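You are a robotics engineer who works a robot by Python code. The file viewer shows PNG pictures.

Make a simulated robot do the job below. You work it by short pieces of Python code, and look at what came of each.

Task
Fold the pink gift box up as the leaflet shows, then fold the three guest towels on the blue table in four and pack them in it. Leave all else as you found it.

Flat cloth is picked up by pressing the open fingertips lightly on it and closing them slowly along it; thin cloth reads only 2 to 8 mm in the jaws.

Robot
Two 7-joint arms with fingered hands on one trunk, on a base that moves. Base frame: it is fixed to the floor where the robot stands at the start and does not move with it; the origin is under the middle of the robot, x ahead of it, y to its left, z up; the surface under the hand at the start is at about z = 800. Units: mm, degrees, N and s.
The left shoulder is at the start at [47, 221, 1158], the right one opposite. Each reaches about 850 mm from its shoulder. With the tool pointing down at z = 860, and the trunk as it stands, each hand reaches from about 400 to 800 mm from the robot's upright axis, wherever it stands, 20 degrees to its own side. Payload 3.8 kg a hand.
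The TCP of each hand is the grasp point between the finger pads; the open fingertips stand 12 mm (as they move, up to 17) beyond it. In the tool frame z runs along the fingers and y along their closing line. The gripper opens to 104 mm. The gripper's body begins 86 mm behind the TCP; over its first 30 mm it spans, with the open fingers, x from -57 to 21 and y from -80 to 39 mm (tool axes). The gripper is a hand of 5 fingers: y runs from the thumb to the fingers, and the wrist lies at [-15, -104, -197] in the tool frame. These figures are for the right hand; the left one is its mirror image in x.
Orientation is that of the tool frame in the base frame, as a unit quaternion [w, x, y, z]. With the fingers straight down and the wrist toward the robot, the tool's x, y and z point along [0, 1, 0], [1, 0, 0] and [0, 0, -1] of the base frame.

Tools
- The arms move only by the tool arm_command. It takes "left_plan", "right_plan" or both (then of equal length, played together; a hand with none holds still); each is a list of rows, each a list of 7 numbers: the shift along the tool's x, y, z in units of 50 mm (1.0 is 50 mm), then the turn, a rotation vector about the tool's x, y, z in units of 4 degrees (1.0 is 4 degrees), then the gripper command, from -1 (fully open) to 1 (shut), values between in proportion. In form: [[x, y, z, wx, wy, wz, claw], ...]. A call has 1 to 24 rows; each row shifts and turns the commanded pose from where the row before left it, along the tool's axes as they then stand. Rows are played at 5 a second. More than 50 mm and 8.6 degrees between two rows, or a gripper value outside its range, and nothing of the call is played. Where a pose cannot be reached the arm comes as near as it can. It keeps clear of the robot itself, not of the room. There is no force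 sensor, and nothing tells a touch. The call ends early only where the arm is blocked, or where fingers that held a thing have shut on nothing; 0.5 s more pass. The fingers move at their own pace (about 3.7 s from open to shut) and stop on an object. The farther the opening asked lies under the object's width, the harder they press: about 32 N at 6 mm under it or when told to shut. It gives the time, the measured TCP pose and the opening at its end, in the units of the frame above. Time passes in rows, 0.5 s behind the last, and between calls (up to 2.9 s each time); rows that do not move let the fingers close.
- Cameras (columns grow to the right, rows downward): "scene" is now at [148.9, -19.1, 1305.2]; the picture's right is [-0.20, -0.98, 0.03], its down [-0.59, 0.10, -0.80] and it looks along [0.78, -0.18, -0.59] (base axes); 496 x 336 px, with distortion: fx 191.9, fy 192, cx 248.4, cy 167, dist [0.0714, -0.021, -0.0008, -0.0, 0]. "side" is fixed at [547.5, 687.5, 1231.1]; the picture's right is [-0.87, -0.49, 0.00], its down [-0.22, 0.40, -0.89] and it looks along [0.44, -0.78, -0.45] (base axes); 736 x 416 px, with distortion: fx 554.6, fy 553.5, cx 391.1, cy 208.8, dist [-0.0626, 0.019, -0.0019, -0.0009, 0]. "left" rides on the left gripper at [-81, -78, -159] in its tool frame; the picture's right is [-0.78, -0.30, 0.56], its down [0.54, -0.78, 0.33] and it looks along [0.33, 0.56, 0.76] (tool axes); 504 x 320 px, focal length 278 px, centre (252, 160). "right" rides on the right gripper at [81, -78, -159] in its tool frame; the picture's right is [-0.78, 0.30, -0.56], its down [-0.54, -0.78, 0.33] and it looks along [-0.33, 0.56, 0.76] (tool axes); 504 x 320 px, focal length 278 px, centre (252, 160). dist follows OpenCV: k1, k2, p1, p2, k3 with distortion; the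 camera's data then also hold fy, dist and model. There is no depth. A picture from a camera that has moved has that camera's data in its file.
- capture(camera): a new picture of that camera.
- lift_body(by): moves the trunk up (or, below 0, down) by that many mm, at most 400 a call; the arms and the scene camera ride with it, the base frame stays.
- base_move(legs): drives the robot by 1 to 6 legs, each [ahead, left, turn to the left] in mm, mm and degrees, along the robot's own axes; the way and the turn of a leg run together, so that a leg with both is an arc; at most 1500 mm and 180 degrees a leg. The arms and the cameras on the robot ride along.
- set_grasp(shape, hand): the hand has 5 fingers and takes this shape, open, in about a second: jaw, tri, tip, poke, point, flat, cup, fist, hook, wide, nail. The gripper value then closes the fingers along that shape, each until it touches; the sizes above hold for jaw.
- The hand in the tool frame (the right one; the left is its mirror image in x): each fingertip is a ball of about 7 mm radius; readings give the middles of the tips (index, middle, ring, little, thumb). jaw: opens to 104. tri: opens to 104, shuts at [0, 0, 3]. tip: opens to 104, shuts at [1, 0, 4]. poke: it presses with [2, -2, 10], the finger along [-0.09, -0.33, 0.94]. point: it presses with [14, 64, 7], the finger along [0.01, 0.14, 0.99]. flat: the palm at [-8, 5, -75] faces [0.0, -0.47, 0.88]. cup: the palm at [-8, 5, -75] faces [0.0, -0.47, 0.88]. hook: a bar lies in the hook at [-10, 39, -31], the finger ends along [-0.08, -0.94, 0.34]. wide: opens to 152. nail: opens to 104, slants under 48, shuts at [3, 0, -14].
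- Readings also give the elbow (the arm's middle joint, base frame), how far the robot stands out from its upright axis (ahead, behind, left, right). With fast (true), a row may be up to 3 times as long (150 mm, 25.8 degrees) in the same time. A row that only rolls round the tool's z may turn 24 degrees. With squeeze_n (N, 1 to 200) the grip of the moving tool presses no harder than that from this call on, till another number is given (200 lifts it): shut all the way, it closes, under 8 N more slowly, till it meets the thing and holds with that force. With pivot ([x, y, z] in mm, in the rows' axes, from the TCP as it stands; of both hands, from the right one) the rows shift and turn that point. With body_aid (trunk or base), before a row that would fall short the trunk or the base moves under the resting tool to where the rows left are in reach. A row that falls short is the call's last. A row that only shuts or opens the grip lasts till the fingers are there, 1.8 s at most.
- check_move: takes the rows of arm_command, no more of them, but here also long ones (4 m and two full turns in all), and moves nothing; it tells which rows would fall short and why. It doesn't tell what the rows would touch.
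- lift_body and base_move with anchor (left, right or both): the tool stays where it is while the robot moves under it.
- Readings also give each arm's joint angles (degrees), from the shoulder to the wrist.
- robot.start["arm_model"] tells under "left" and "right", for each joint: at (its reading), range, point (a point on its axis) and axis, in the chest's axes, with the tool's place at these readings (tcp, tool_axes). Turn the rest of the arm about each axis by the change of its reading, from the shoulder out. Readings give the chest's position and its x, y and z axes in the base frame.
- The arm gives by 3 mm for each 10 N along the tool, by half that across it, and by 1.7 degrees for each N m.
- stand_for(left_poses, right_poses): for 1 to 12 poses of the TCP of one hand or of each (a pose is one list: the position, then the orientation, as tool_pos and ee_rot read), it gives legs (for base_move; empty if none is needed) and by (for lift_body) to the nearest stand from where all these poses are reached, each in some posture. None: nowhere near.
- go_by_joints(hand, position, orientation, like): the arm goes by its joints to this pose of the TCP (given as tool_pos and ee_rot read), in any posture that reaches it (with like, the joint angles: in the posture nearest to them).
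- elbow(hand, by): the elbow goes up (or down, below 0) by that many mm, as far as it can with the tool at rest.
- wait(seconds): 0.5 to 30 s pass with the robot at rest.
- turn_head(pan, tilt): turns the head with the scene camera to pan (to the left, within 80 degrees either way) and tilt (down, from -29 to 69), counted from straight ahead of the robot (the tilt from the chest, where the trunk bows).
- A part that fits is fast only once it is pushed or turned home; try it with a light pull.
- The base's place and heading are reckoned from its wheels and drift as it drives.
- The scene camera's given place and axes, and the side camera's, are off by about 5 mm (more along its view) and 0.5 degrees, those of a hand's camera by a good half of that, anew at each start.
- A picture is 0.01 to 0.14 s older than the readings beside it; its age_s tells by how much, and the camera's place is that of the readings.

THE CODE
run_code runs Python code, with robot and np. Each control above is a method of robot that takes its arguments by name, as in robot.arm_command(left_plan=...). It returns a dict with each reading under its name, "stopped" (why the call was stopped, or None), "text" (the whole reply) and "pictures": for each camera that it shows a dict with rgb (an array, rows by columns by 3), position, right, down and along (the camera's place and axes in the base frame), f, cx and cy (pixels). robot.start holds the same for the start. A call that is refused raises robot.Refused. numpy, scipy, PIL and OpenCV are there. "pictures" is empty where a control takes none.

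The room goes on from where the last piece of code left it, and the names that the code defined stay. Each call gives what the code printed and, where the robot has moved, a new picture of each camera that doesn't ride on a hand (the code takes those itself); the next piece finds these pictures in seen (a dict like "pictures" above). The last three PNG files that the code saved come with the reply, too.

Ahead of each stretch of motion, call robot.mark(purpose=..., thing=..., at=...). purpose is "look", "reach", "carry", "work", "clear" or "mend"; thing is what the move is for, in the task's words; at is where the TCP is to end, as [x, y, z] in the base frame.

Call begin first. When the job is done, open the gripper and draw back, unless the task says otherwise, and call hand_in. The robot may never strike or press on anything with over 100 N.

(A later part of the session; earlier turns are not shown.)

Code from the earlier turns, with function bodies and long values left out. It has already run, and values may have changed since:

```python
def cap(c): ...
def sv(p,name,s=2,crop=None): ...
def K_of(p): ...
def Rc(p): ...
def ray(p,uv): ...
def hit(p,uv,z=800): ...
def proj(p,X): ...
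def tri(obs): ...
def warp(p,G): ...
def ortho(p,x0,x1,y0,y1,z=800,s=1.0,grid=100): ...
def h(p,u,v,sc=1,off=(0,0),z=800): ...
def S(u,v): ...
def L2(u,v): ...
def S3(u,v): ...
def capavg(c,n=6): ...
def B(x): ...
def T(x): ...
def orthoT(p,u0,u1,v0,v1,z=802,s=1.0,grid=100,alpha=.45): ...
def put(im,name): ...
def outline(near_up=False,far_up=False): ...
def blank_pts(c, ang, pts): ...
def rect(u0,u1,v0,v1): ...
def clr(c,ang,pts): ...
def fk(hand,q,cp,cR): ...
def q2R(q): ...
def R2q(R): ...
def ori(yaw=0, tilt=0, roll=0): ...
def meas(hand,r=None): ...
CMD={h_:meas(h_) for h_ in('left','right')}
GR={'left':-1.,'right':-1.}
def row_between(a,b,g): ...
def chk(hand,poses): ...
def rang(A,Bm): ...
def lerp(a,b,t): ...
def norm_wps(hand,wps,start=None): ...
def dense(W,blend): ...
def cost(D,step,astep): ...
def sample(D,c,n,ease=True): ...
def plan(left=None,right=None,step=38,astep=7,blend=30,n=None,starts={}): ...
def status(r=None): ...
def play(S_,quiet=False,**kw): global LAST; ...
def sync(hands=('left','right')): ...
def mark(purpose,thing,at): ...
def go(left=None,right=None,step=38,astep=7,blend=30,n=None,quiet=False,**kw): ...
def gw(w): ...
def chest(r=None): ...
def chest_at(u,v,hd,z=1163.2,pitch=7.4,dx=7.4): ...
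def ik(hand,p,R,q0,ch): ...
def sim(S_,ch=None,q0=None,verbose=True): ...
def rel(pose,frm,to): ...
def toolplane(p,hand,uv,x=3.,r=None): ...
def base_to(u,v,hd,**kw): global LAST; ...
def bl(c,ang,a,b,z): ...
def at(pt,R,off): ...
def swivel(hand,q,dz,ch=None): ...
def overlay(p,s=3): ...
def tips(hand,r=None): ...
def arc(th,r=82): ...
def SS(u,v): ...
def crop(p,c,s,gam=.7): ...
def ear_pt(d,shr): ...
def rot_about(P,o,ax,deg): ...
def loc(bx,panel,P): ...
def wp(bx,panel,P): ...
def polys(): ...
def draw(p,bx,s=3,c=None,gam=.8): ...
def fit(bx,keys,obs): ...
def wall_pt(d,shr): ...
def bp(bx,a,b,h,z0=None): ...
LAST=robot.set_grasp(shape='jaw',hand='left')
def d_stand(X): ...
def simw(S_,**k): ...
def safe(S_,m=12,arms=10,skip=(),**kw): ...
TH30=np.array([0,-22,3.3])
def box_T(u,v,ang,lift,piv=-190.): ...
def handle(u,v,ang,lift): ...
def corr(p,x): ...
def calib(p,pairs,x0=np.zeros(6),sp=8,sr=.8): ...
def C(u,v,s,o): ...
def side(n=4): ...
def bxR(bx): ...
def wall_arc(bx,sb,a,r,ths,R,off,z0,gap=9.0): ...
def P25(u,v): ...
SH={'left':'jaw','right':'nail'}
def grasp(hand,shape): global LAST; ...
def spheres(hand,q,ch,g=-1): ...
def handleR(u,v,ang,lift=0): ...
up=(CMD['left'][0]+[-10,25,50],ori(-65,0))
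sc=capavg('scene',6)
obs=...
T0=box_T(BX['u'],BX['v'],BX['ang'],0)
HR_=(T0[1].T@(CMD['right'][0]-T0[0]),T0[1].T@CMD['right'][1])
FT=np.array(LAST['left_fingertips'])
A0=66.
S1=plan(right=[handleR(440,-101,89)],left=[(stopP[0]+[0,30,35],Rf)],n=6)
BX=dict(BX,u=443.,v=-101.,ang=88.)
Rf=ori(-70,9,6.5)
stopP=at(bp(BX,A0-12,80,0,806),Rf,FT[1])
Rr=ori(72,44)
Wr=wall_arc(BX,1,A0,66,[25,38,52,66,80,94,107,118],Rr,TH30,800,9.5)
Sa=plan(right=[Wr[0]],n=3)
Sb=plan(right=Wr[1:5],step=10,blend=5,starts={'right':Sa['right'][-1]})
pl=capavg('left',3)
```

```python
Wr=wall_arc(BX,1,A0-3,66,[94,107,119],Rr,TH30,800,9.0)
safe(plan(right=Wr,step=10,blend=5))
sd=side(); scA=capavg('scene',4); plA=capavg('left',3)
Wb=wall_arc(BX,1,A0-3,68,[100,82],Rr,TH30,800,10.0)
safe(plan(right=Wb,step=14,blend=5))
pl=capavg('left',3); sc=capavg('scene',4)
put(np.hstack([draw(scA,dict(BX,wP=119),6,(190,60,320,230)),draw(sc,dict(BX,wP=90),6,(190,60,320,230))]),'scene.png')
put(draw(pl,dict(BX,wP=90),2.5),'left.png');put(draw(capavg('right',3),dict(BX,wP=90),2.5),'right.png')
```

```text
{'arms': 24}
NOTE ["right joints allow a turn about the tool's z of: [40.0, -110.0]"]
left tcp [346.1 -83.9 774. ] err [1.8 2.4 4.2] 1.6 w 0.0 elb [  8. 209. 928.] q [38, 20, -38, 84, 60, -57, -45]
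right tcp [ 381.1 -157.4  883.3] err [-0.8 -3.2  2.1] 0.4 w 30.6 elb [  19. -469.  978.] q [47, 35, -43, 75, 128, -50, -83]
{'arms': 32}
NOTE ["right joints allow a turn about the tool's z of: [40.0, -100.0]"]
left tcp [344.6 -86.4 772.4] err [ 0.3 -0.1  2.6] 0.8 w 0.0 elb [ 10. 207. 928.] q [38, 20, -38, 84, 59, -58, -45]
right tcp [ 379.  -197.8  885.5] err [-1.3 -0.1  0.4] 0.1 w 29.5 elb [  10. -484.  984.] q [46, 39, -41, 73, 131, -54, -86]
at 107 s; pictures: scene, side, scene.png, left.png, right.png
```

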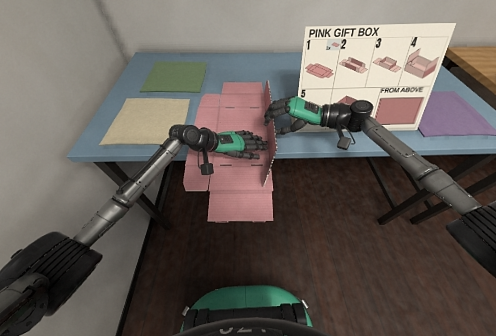

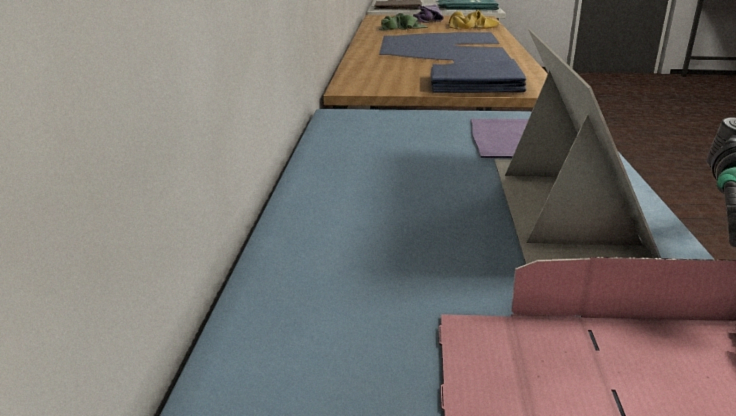

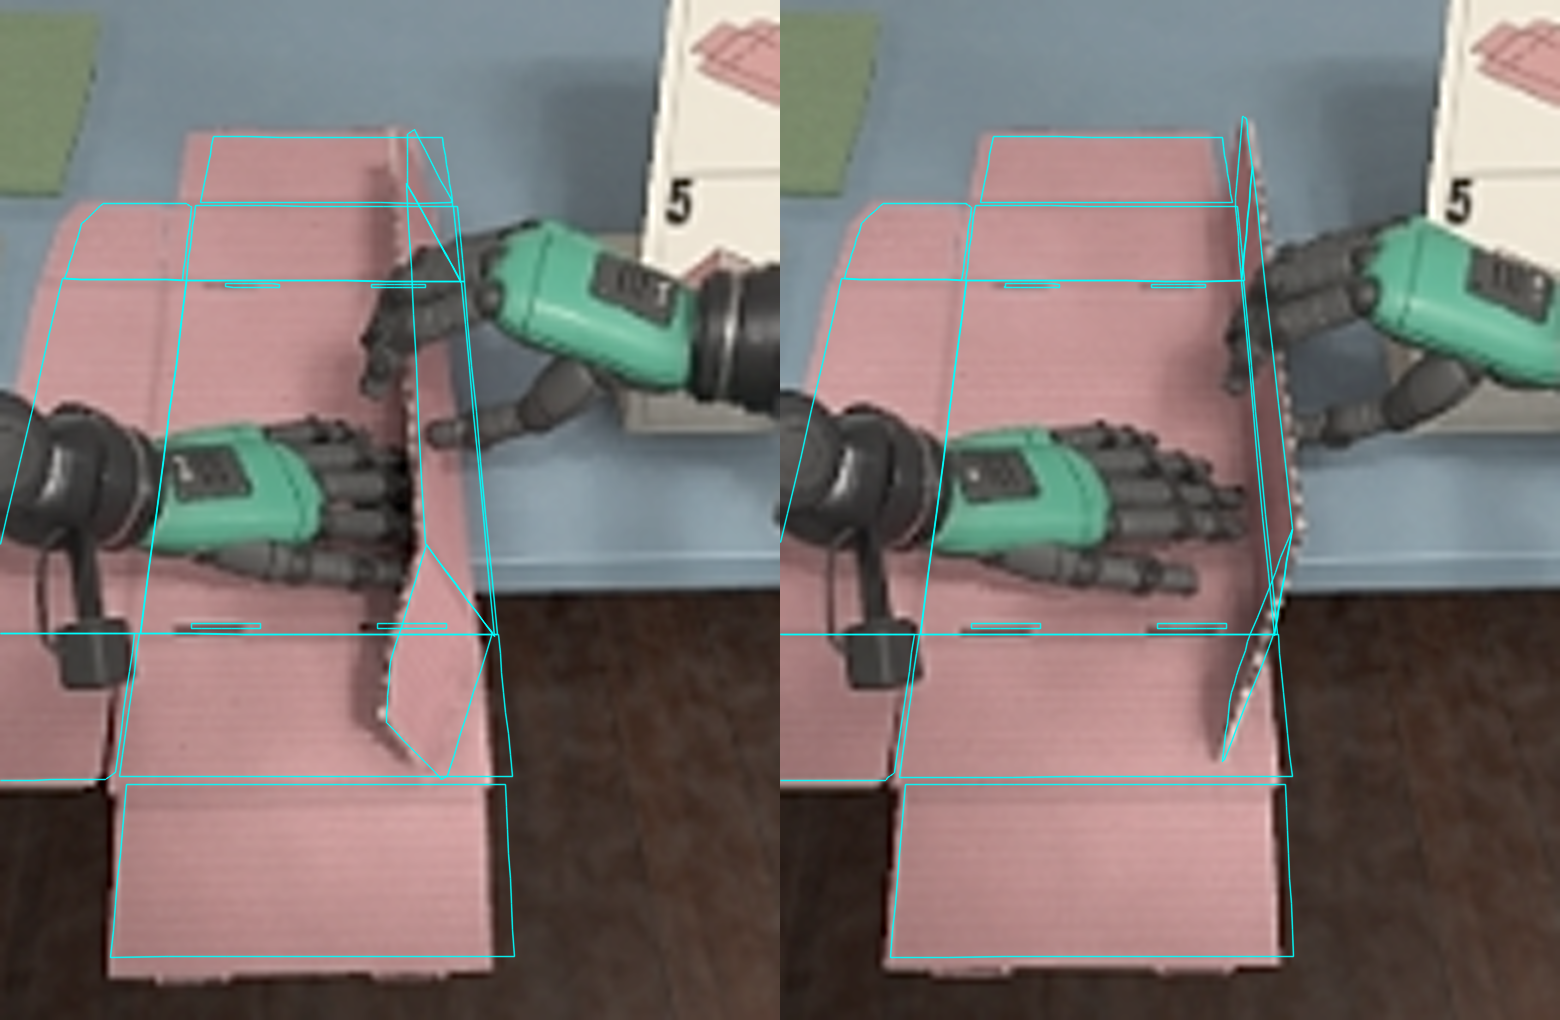

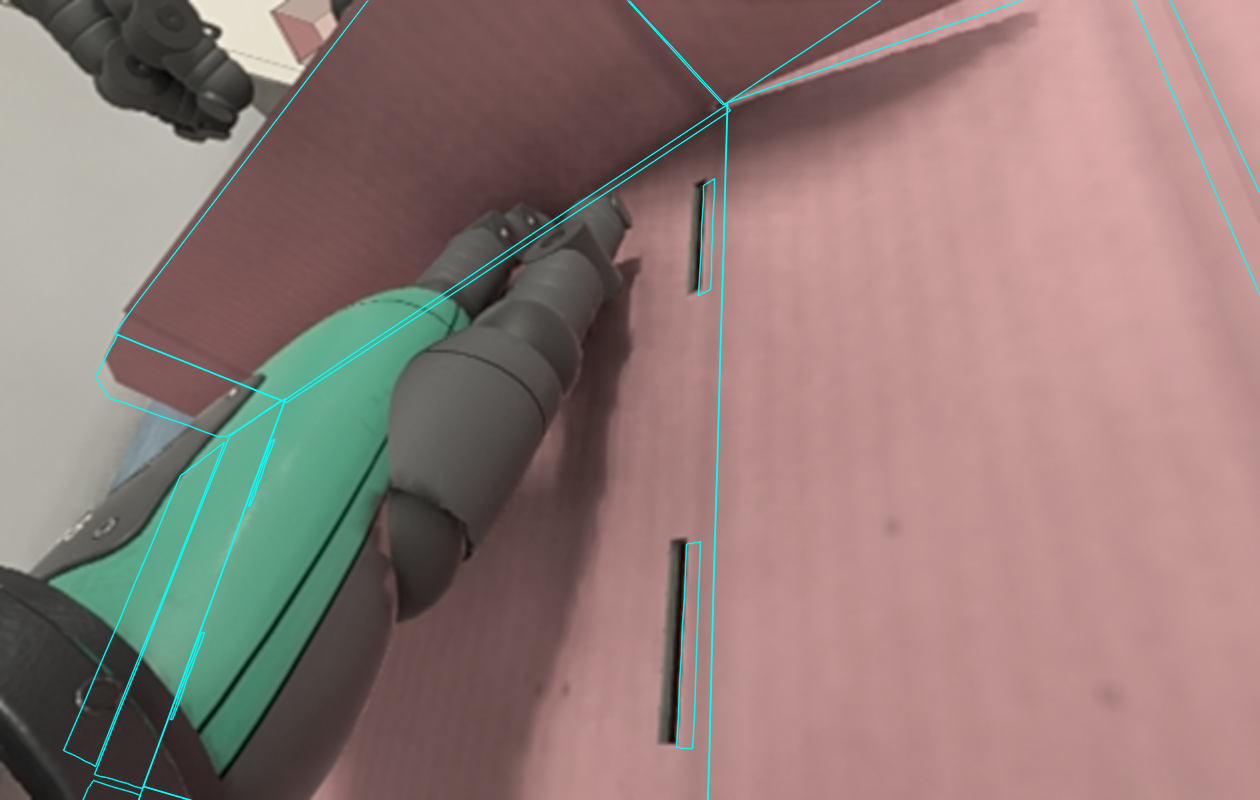

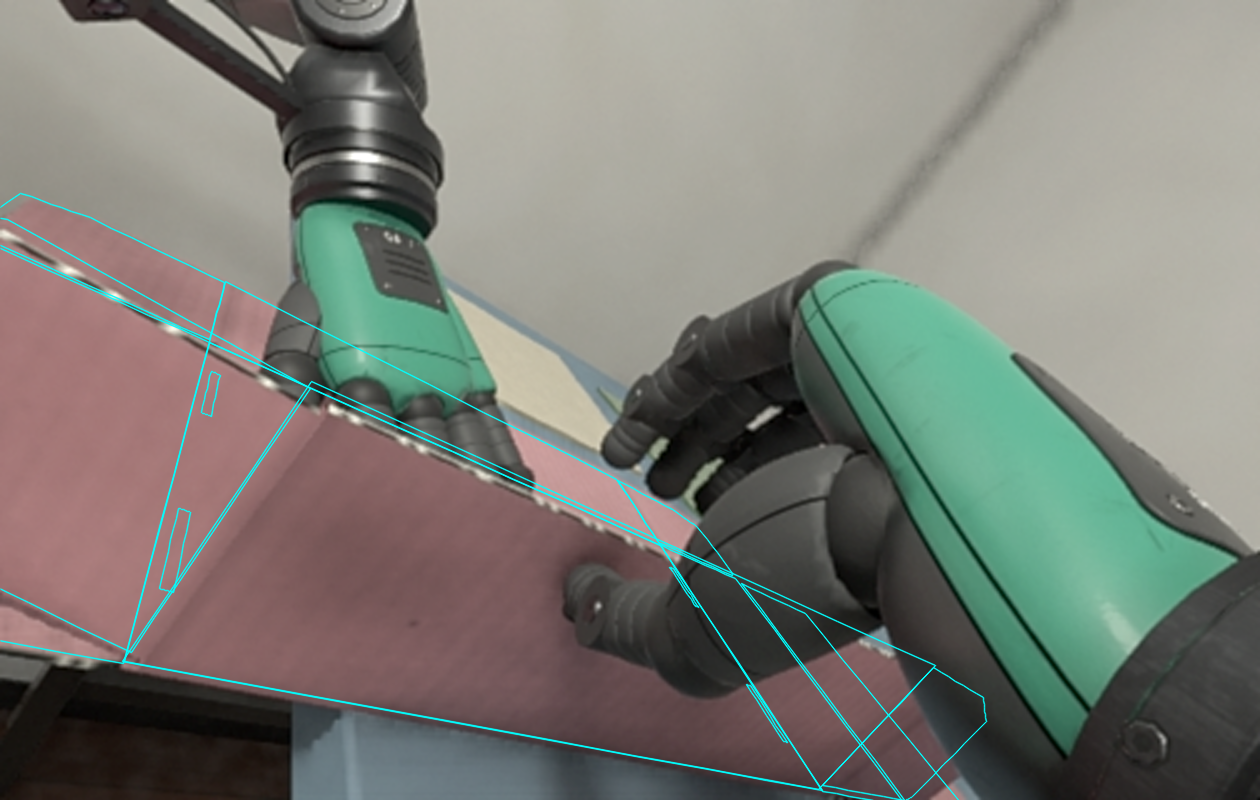

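```python
pr=capavg('right',3)
obs=[(pl,'b',(142.7,66.5),P25(699,182)),(pl,'b',(142.7,30.5),P25(695,293)),(pl,'b',(142.7,-30.5),P25(678,540)),(pl,'b',(142.7,-66.5),P25(668,744)),(pl,'wP',(-148,175),P25(125,311)),(pl,'ePM',(-234.5,158),P25(116,381)),(pl,'wP',(148,94.5),P25(718,106))]
BL=fit(dict(BX,wP=85),['u','v','ang','wP'],obs)
def ang_from(p,bx,key,obs): return fit(bx,[key],obs)[key]
o=(190,60)
for nm,p_,dx,pts in(('over',scA,0,[(415,540),(396,190),(110,976),(492,968),(187,131)]),('rest',sc,780,[(1301,524),(1262,168),(885,971),(1283,963),(981,131)])):
    fit(dict(BX,wP=100),['u','v','ang','wP'],[(p_,n_,P_,C(uv[0]-dx,uv[1],6,o)) for (n_,P_),uv in zip([('wP',(148,175,-1.4)),('wP',(-148,175,-1.4)),('iP',(321,-86)),('iP',(321,86)),('iM',(-321,-86))],pts)])
print(tips('right')[4], wp(BL,'wP',(63,160,-3)))
```

```text
{'u': 446.1, 'v': -103.2, 'ang': 87.5, 'wP': 83.1} res px [1.  0.4 0.7 1.2 0.4 0.6 0.5]
{'u': 437.5, 'v': -88.9, 'ang': 89.0, 'wP': 115.6} res px [1.2 1.3 2.9 1.3 1.8]
{'u': 440.3, 'v': -95.4, 'ang': 88.4, 'wP': 84.2} res px [1.4 0.7 1.1 0.6 1.3]
[ 375.2 -209.5  868.7] [ 378.70216323 -202.55235745  868.81890164]
at 107 s; pictures: none, as the robot has not moved
```

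```python
BX=dict(BL); 
Wr=wall_arc(dict(BX,v=BX['v']+4),1,A0,67,[95,108,119,129],Rr,TH30,800,9.0)
Sa=plan(right=Wr,step=10,blend=5); n=len(Sa['right']); pL,RLf=CMD['left']
Sa['left']=[(pL+[0,5*max(0,(i+1)/n*2-1),1.5*max(0,(i+1)/n*2-1)],RLf,-1.) for i in range(n)]
mark("work","right long wall of the pink gift box",Wr[-1][0])
safe(Sa,arms=5); scA=capavg('scene',4)
Wb=wall_arc(BX,1,A0,70,[105,85,74],Rr,TH30,800,10.0)
safe(plan(right=Wb,step=16,blend=5),arms=5)
pl=capavg('left',3); sc=capavg('scene',4)
put(np.hstack([draw(scA,dict(BX,wP=125),6,(190,60,320,230)),draw(sc,dict(BX,wP=90),6,(190,60,320,230))]),'scene.png')
put(draw(pl,dict(BX,wP=90),2.5),'left.png')
```

```text
{'left table': 36, 'arms': 22}
NOTE ["left joints allow a turn about the tool's z of: [90.0, -100.0]", "right joints allow a turn about the tool's z of: [40.0, -110.0]"]
left tcp [344.7 -79.8 774.5] err [0.5 1.5 3.2] 1.1 w 95.9 elb [  7. 211. 928.] q [38, 20, -37, 85, 60, -58, -45]
right tcp [ 381.4 -144.9  879.5] err [-0.4 -4.2  2.6] 0.6 w 29.6 elb [  21. -462.  975.] q [47, 34, -44, 74, 126, -49, -83]
{'arms': 25}
NOTE ["right joints allow a turn about the tool's z of: [40.0, -100.0]"]
left tcp [343.7 -81.3 772.8] err [-0.5 -0.   1.5] 0.4 w 0.0 elb [  9. 210. 929.] q [38, 20, -38, 84, 60, -58, -45]
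right tcp [ 378.1 -209.3  884. ] err [-1.  -0.6  0.3] 0.1 w 29.5 elb [   6. -487.  983.] q [45, 39, -40, 73, 131, -56, -86]
at 110 s; pictures: scene, side, scene.png, left.png
```

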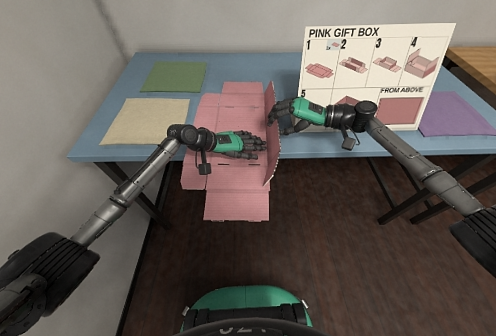

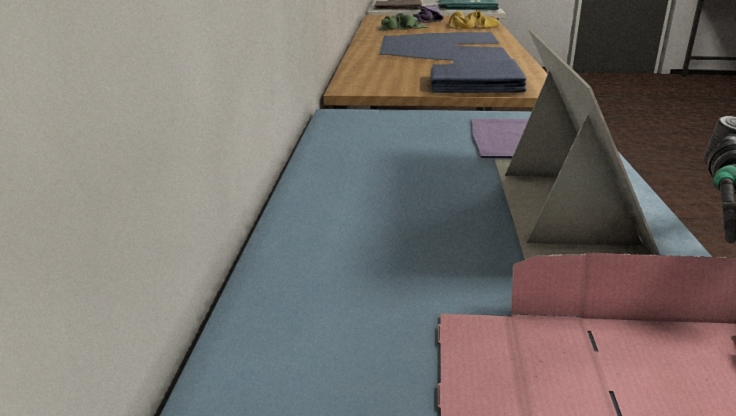

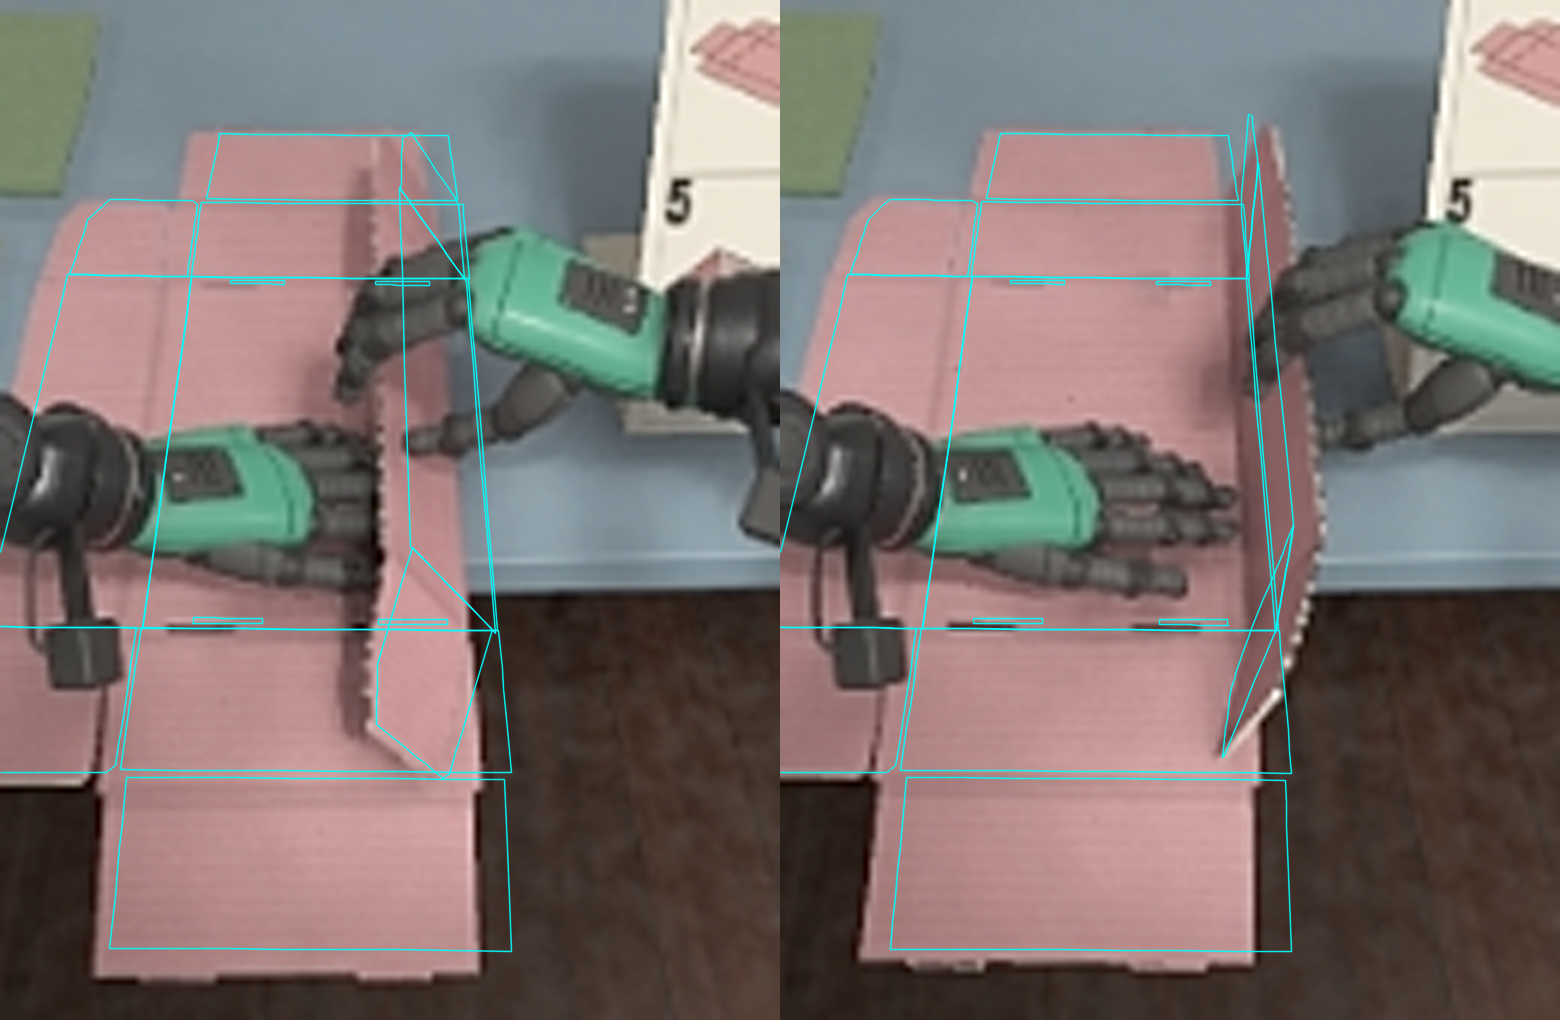

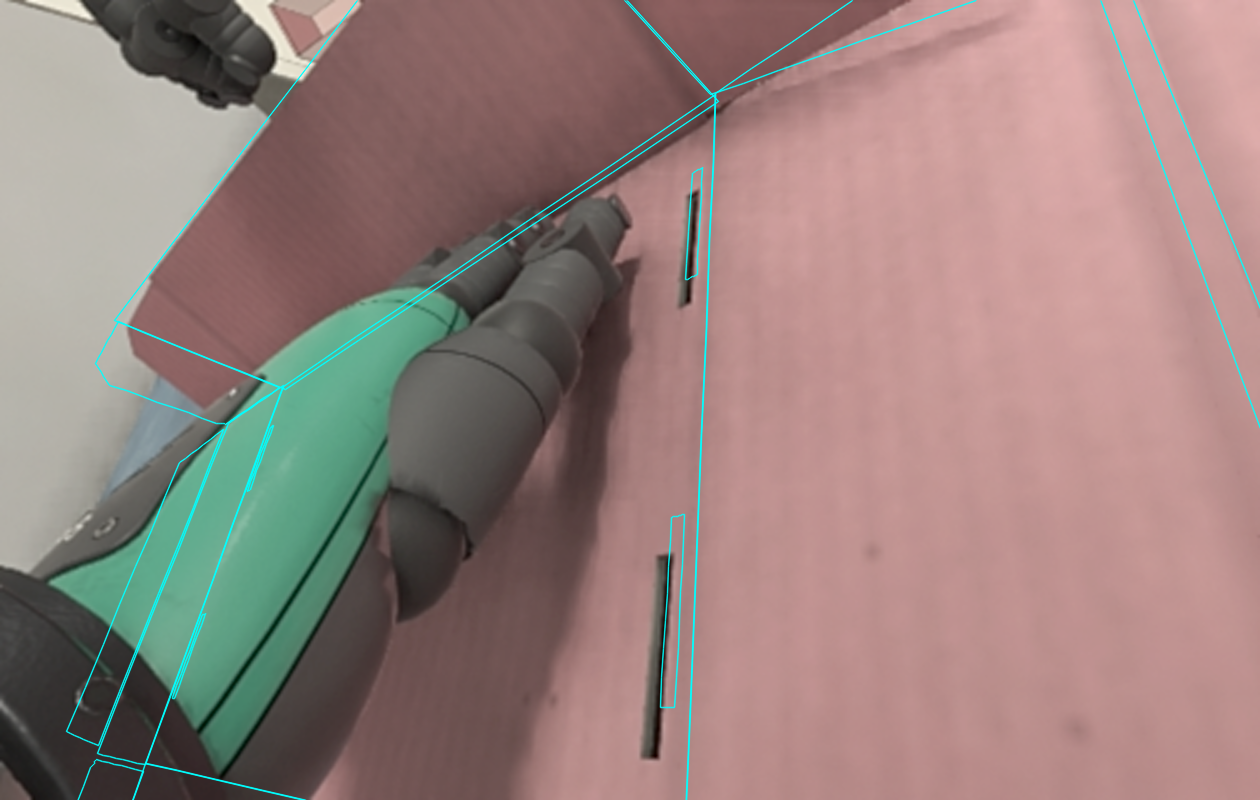

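```python
import inspect
status()
print(BX)
ps=side(); pc=capavg('scene',4); pr=cap('right'); pl=cap('left')
sv(ps,'a.png',2)
sv(pr,'b.png',2)
sv(pc,'c.png',2)
```

```text
left tcp [343.7 -81.3 772.8] err [-0.5 -0.   1.5] 0.4 w 0.0 elb [  9. 210. 929.] q [38, 20, -38, 84, 60, -58, -45]
right tcp [ 378.1 -209.3  884. ] err [-1.  -0.6  0.3] 0.1 w 29.5 elb [   6. -487.  983.] q [45, 39, -40, 73, 131, -56, -86]
{'u': 446.1, 'v': -103.2, 'ang': 87.5, 'z': 803.4, 'wP': 83.1, 'wM': 0.0, 'ePP': 21.3, 'ePM': 0.0, 'eMP': 0.0, 'eMM': 0.0, 'oP': 0.0, 'oM': 0.0, 'iP': 0.0, 'iM': 0.0, 'lift': 0, 'roll': 0}
at 110 s; pictures: a.png, b.png, c.png
```

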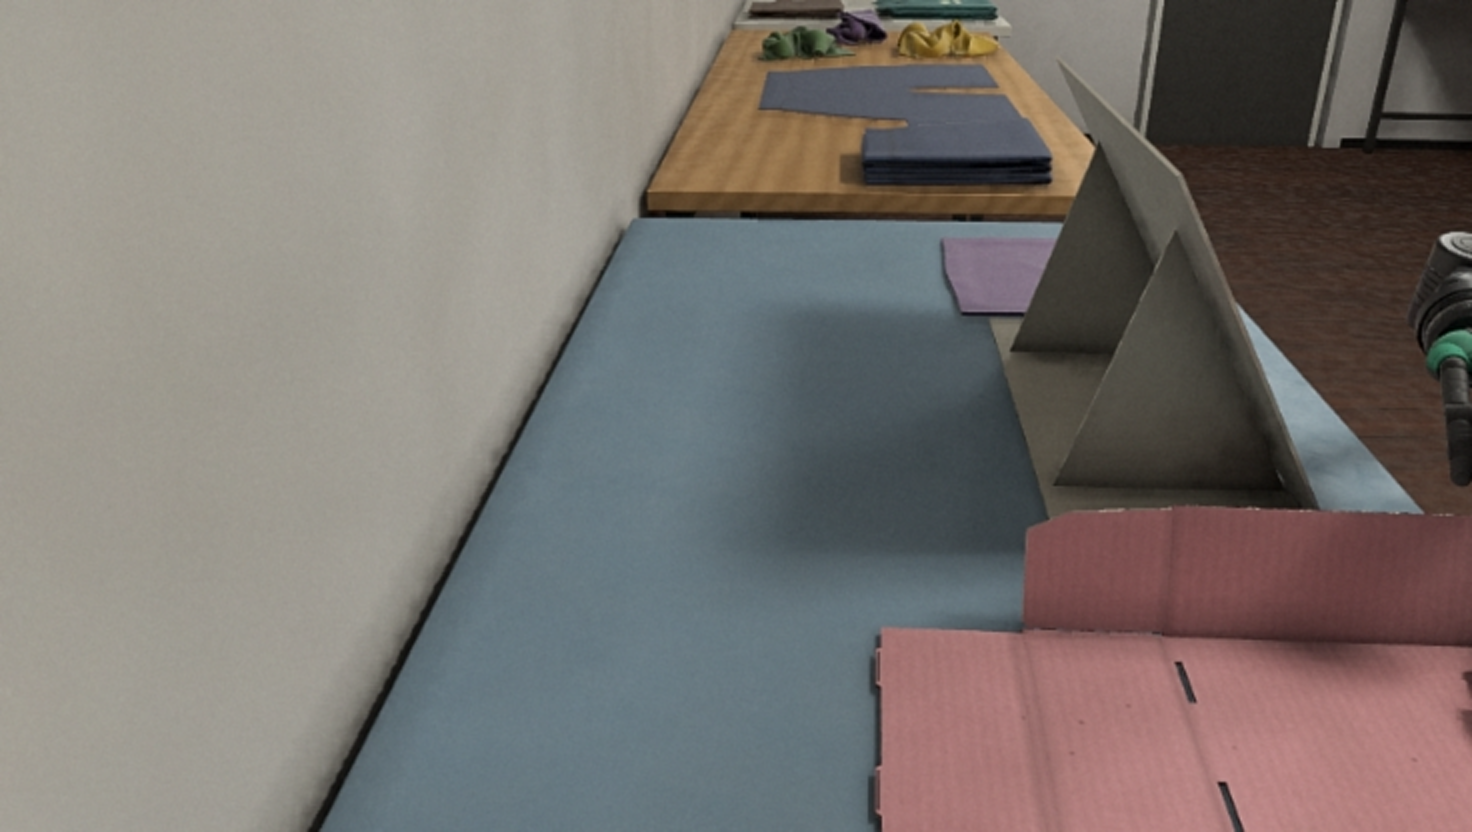

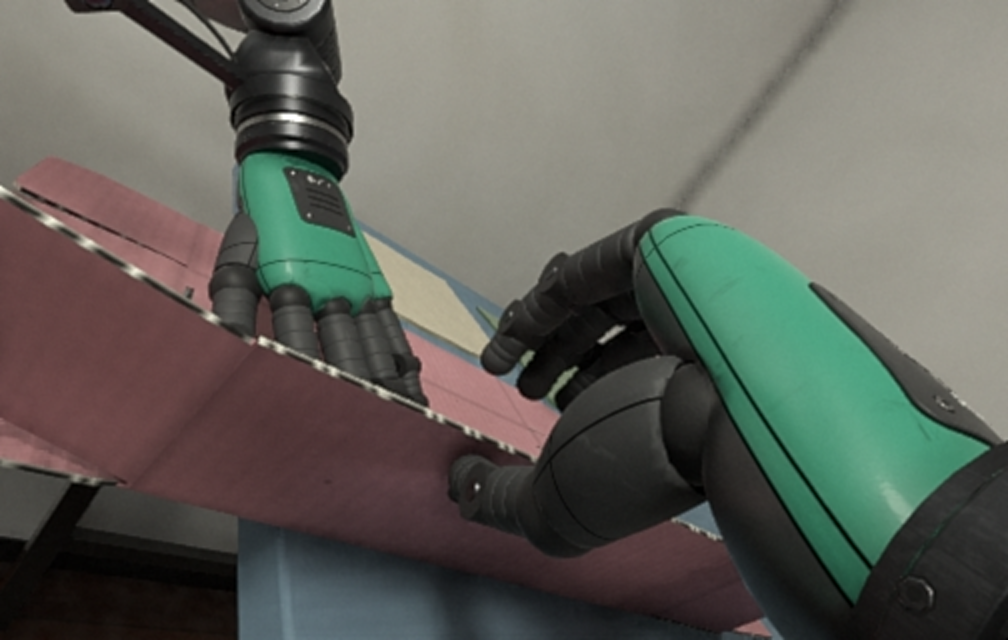

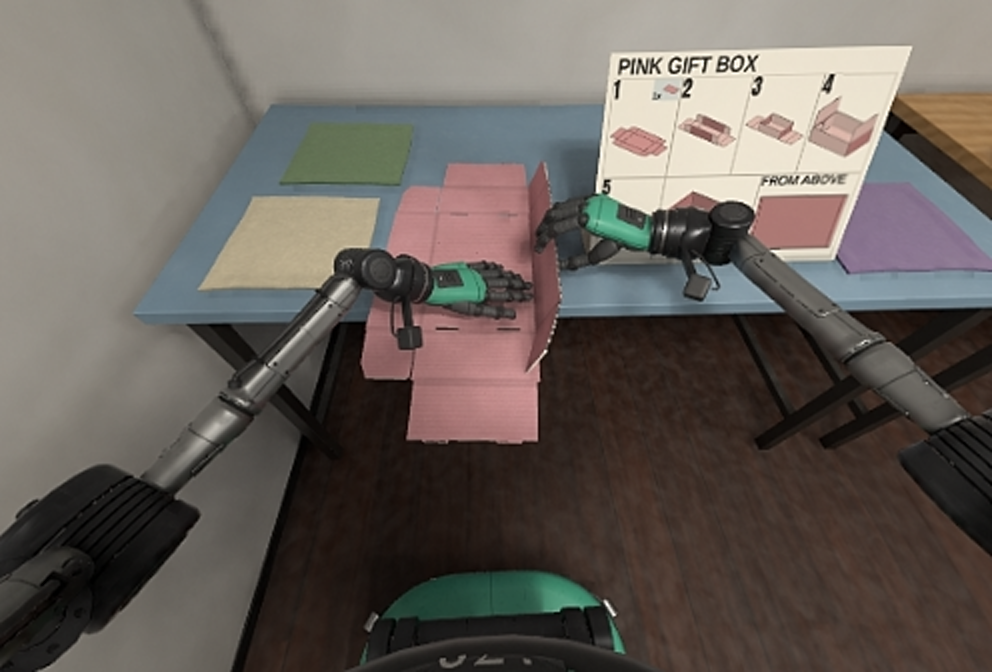

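```python
import dis
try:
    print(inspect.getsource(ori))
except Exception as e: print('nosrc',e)
print(np.round(ori(0,0,0),2)); print(np.round(ori(72,44),2)); print(np.round(ori(0,44),2)); print(np.round(ori(0,0,30),2))
print(CMD, GR, SH)
print(FT, TH30)
print(tips('left')); print(tips('right'))
for pn in ['wP','wM','ePP','ePM','oP','iP','b','bot']:
    try: print(pn, np.round(wp(BX,pn,(148,92.5)),1))
    except Exception as e: print(pn,'ERR',e)
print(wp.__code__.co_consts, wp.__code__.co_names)
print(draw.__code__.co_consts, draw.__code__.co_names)
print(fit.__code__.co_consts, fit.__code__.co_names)
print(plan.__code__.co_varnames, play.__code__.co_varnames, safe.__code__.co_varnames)
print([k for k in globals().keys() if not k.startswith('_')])
```

```text
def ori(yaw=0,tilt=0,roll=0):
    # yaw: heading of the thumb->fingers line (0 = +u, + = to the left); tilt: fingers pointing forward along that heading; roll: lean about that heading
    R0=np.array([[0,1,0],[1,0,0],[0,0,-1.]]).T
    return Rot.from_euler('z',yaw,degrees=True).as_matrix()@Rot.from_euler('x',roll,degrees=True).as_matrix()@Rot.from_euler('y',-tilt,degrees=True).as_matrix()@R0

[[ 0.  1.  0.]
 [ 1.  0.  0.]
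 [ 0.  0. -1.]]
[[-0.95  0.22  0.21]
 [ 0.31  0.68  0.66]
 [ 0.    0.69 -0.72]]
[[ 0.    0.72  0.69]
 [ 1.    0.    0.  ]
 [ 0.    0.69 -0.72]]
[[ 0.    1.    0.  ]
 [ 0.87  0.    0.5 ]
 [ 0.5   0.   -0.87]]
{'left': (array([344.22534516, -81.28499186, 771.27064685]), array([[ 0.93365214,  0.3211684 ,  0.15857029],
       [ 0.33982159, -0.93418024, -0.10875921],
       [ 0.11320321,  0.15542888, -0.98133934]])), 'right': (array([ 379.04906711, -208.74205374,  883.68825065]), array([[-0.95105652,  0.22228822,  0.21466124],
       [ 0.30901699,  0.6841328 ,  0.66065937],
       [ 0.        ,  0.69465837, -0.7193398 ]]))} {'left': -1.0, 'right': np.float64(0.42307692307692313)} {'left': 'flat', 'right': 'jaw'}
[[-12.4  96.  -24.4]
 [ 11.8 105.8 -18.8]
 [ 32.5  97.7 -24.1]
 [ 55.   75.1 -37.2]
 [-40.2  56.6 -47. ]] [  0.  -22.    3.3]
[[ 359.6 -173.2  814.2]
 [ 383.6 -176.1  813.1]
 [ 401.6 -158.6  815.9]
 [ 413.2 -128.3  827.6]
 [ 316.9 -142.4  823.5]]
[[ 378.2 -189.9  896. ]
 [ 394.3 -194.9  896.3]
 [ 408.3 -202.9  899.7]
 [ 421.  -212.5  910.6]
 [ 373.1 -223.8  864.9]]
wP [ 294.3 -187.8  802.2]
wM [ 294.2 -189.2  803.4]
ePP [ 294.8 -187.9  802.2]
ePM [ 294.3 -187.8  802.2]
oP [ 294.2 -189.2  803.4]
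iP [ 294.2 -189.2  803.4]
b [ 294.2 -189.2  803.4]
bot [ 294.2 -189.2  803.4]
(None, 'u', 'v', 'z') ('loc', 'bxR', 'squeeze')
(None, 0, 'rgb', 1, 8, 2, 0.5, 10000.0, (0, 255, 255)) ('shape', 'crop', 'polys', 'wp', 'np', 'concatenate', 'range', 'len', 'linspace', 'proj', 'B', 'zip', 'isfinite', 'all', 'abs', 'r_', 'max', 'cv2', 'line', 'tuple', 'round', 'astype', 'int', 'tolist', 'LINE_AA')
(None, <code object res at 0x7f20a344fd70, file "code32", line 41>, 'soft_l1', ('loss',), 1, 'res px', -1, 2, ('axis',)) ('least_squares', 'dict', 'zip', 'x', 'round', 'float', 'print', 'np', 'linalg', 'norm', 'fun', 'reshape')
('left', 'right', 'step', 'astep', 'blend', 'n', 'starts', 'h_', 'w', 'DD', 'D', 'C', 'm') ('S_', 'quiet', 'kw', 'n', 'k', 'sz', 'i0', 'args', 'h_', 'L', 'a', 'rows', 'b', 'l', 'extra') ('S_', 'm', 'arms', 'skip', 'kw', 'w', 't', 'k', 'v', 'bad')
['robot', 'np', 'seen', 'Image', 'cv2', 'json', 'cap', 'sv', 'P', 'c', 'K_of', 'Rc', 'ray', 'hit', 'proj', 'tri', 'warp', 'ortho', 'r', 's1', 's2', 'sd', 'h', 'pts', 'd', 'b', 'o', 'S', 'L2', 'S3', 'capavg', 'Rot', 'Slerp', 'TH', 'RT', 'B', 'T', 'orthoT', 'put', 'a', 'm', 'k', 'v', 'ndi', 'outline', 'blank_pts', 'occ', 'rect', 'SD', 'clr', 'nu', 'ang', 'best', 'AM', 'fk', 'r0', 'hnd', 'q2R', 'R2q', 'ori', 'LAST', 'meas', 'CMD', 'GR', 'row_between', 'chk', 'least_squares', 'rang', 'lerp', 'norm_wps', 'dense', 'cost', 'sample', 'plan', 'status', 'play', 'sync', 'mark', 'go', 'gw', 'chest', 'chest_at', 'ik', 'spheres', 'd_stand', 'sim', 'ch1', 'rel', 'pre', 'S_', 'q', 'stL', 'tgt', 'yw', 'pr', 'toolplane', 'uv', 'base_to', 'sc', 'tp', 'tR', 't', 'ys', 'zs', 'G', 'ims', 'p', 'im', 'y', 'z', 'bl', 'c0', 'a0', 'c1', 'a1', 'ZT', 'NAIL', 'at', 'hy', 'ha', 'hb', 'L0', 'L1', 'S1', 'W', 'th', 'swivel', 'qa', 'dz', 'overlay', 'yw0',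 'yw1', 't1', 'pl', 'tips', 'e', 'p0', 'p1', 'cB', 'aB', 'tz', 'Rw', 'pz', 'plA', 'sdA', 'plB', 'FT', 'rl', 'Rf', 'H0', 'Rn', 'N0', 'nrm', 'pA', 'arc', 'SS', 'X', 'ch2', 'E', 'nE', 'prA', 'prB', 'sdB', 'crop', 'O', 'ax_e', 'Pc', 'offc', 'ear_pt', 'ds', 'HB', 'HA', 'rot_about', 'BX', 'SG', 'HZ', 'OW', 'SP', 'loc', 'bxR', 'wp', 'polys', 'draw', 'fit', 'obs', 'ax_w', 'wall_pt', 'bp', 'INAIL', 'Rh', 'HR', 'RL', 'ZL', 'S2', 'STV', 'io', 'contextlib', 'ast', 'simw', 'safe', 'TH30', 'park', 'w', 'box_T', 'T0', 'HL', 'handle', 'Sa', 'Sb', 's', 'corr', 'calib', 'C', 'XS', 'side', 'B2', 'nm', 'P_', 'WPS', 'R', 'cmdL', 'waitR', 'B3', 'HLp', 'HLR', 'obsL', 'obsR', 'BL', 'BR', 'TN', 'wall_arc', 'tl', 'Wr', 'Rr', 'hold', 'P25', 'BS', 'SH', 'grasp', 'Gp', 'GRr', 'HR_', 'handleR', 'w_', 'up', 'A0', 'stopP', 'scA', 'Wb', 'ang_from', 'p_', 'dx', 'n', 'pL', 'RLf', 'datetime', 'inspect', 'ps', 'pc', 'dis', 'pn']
at 110 s; pictures: none, as the robot has not moved
```

```python
b=dict(BX,u=443,v=-96,wP=74)
put(draw(ps,b,4,(420,230,736,416)),'a.png')
put(draw(pr,b,3),'b.png')
put(draw(pc,b,7,(170,70,310,230)),'c.png')
```

```text
at 110 s; pictures: a.png, b.png, c.png
```

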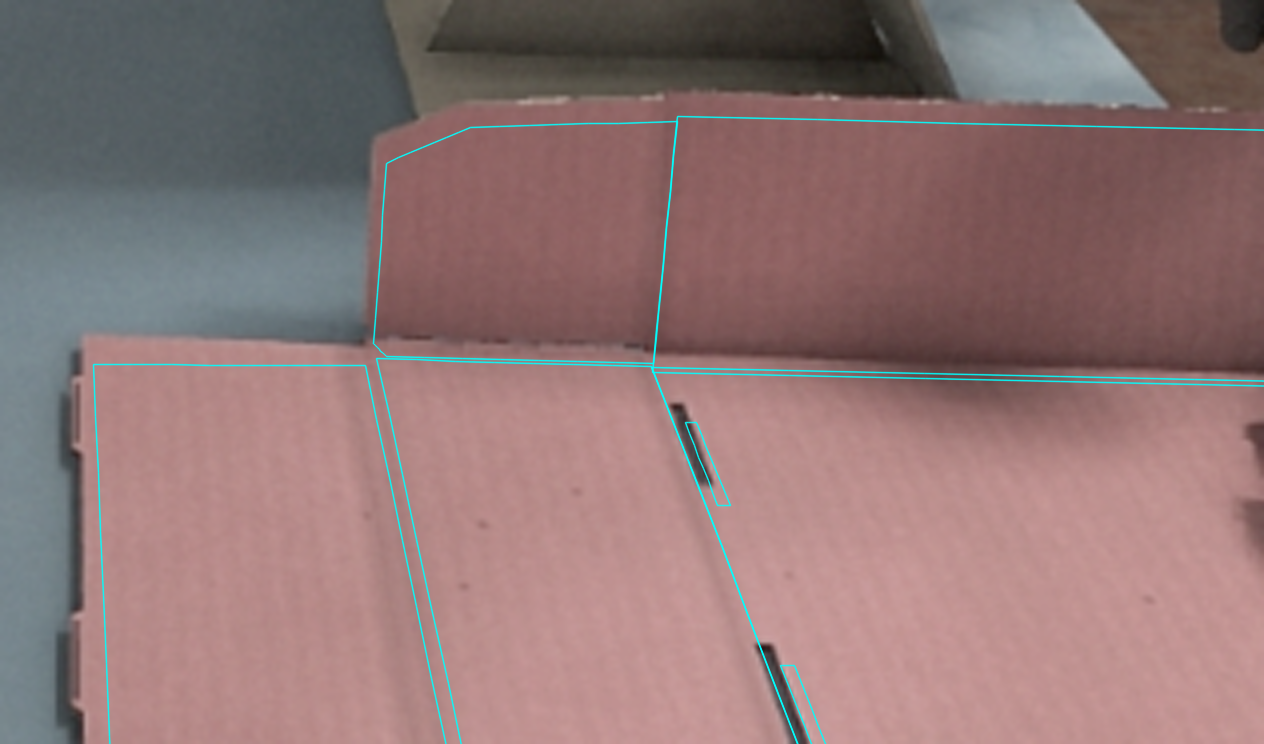

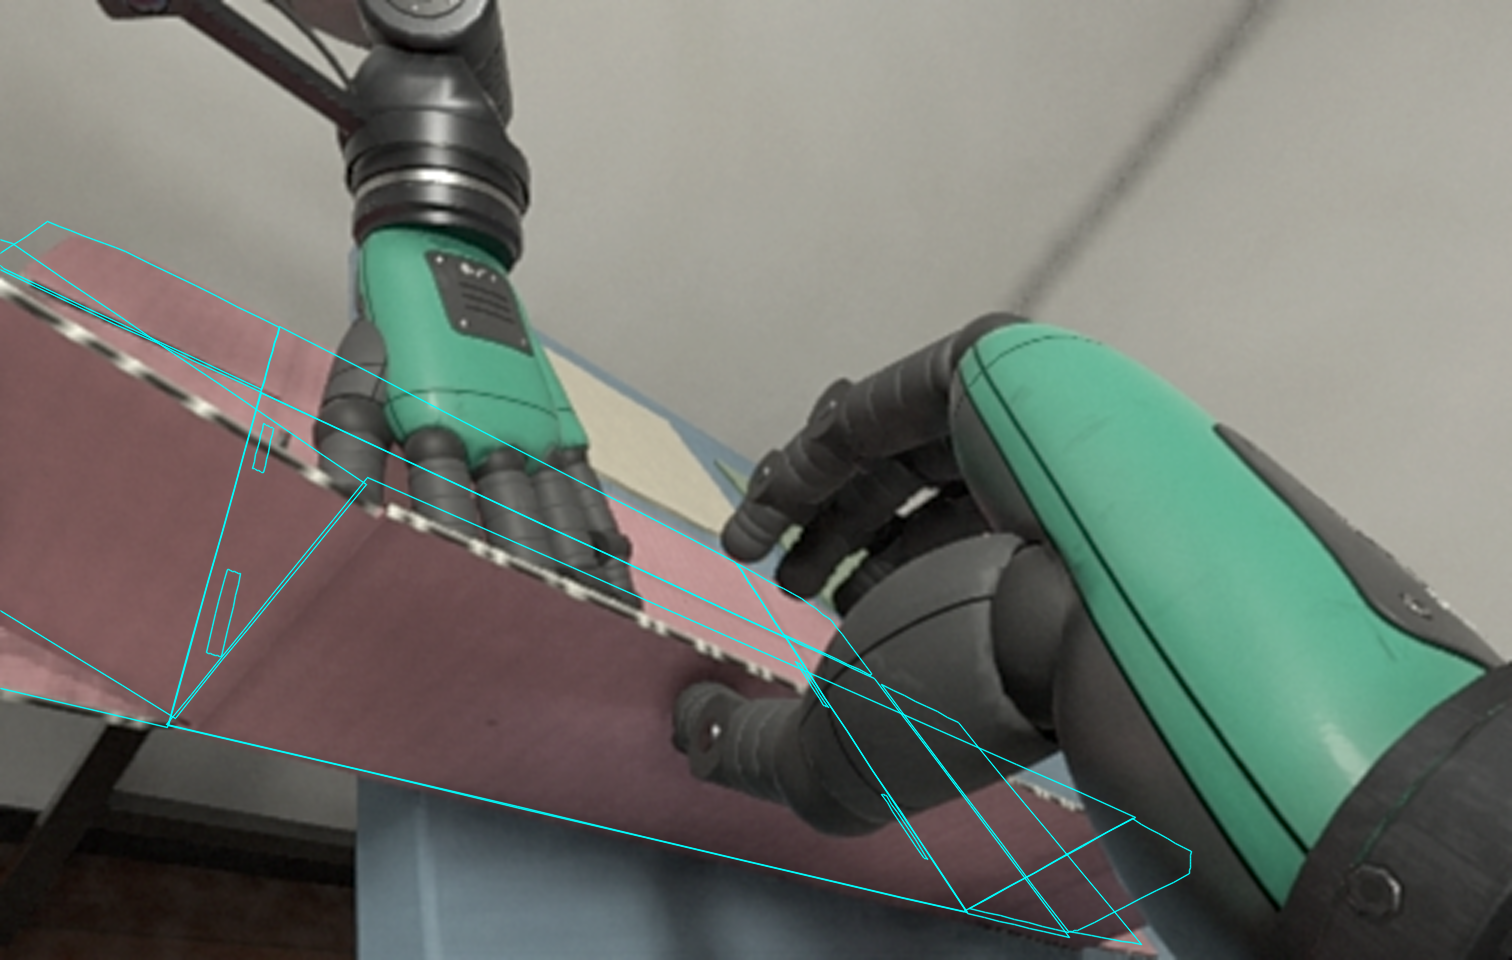

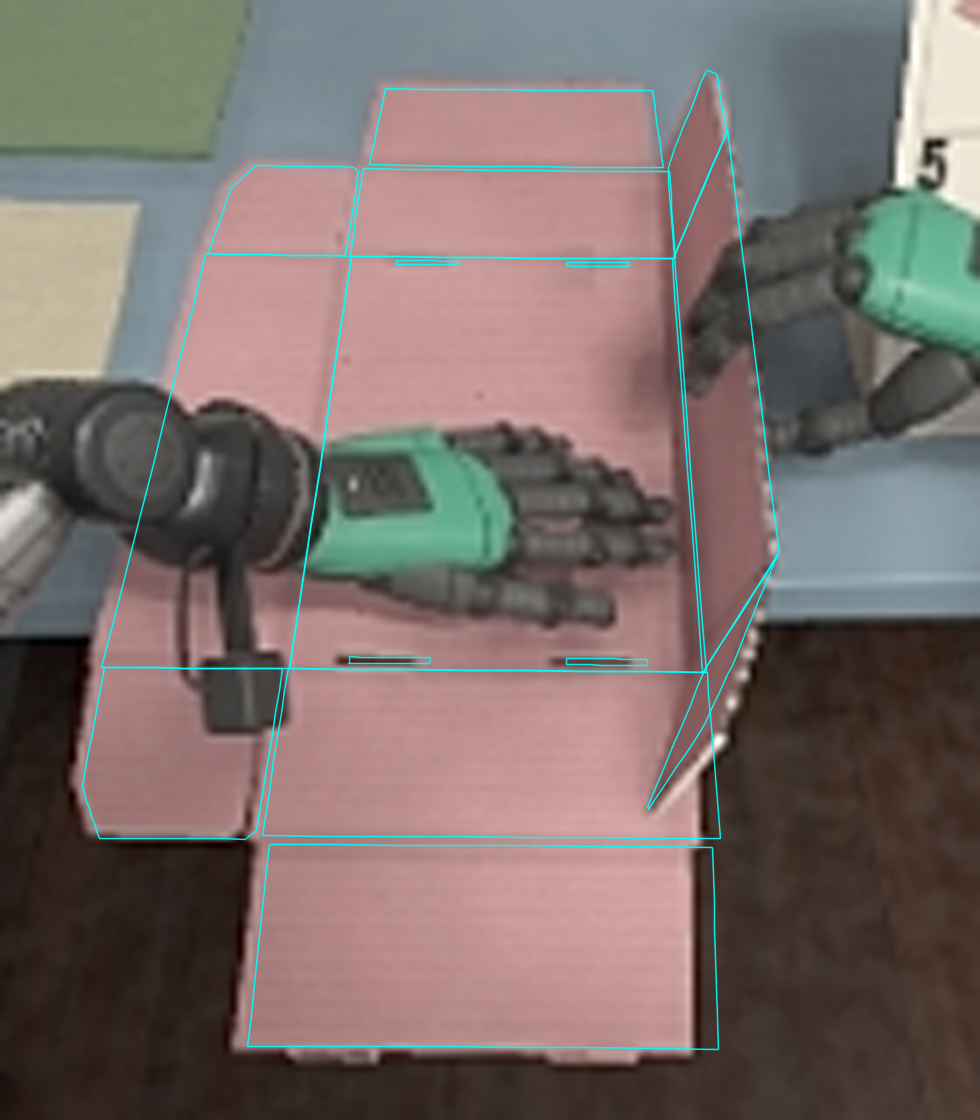

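```python
o4=(420,230)
obsS=[(ps,'b',(-142.7,66.5),C(677,405,4,o4)),(ps,'b',(-142.7,30.5),C(706,484,4,o4)),(ps,'b',(-142.7,-30.5),C(765,646,4,o4)),(ps,'iM',(-321,86),C(83,336,4,o4)),
(ps,'wP',(-148,175),C(668,94,4,o4)),(ps,'ePM',(-210,170),C(465,102,4,o4)),(ps,'ePM',(-234.5,158),C(376,137,4,o4))]
obsR=[(pr,'b',(148,92.5,-3),C(170,723,3,(0,0))),(pr,'wP',(148,175,-1.5),C(385,512,3,(0,0))),(pr,'b',(142.7,-66.5),C(288,432,3,(0,0)))]
o7=(170,70)
obsC=[(pc,'iP',(321,-86),C(233,1050,7,o7)),(pc,'iP',(321,86),C(693,1052,7,o7)),(pc,'b',(142.7,-66.5),C(337,660,7,o7)),(pc,'b',(142.7,30.5),C(552,662,7,o7)),(pc,'iM',(-321,-86),C(378,83,7,o7)),(pc,'iM',(-321,86),C(646,85,7,o7)),(pc,'wP',(148,175),C(775,555,7,o7)),(pc,'ePP',(234.5,158),C(720,742,7,o7)),(pc,'ePP',(234.5,97),C(648,810,7,o7))]
b1=fit(b,['u','v','ang','wP'],obsS); b2=fit(b,['u','v','ang','wP'],obsS+obsR); b3=fit(b,['u','v','ang','wP','ePP'],obsC)
b4=fit(b,['u','v','ang','wP','z','roll','lift'],obsS+obsR)
put(draw(pr,b2,3),'b.png'); put(draw(pl,b2,3),'a.png')
```

```text
{'u': 446.4, 'v': -99.8, 'ang': 85.7, 'wP': 69.5} res px [0.5 0.5 1.4 1.5 1.  1.1 0.7]
{'u': 447.4, 'v': -98.3, 'ang': 85.5, 'wP': 68.0} res px [0.4 0.9 1.7 1.1 1.6 1.7 0.2 1.3 8.9 0.3]
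{'u': 443.2, 'v': -90.3, 'ang': 87.3, 'wP': 69.6, 'ePP': 16.2} res px [0.9 1.  0.3 0.1 0.7 0.8 0.5 0.6 1.3]
{'u': 447.0, 'v': -98.8, 'ang': 86.2, 'wP': 67.0, 'z': 804.8, 'roll': 0.7, 'lift': 0.1} res px [0.4 0.7 0.5 1.  2.1 2.3 0.5 2.9 4.  1. ]
at 110 s; pictures: b.png, a.png
```

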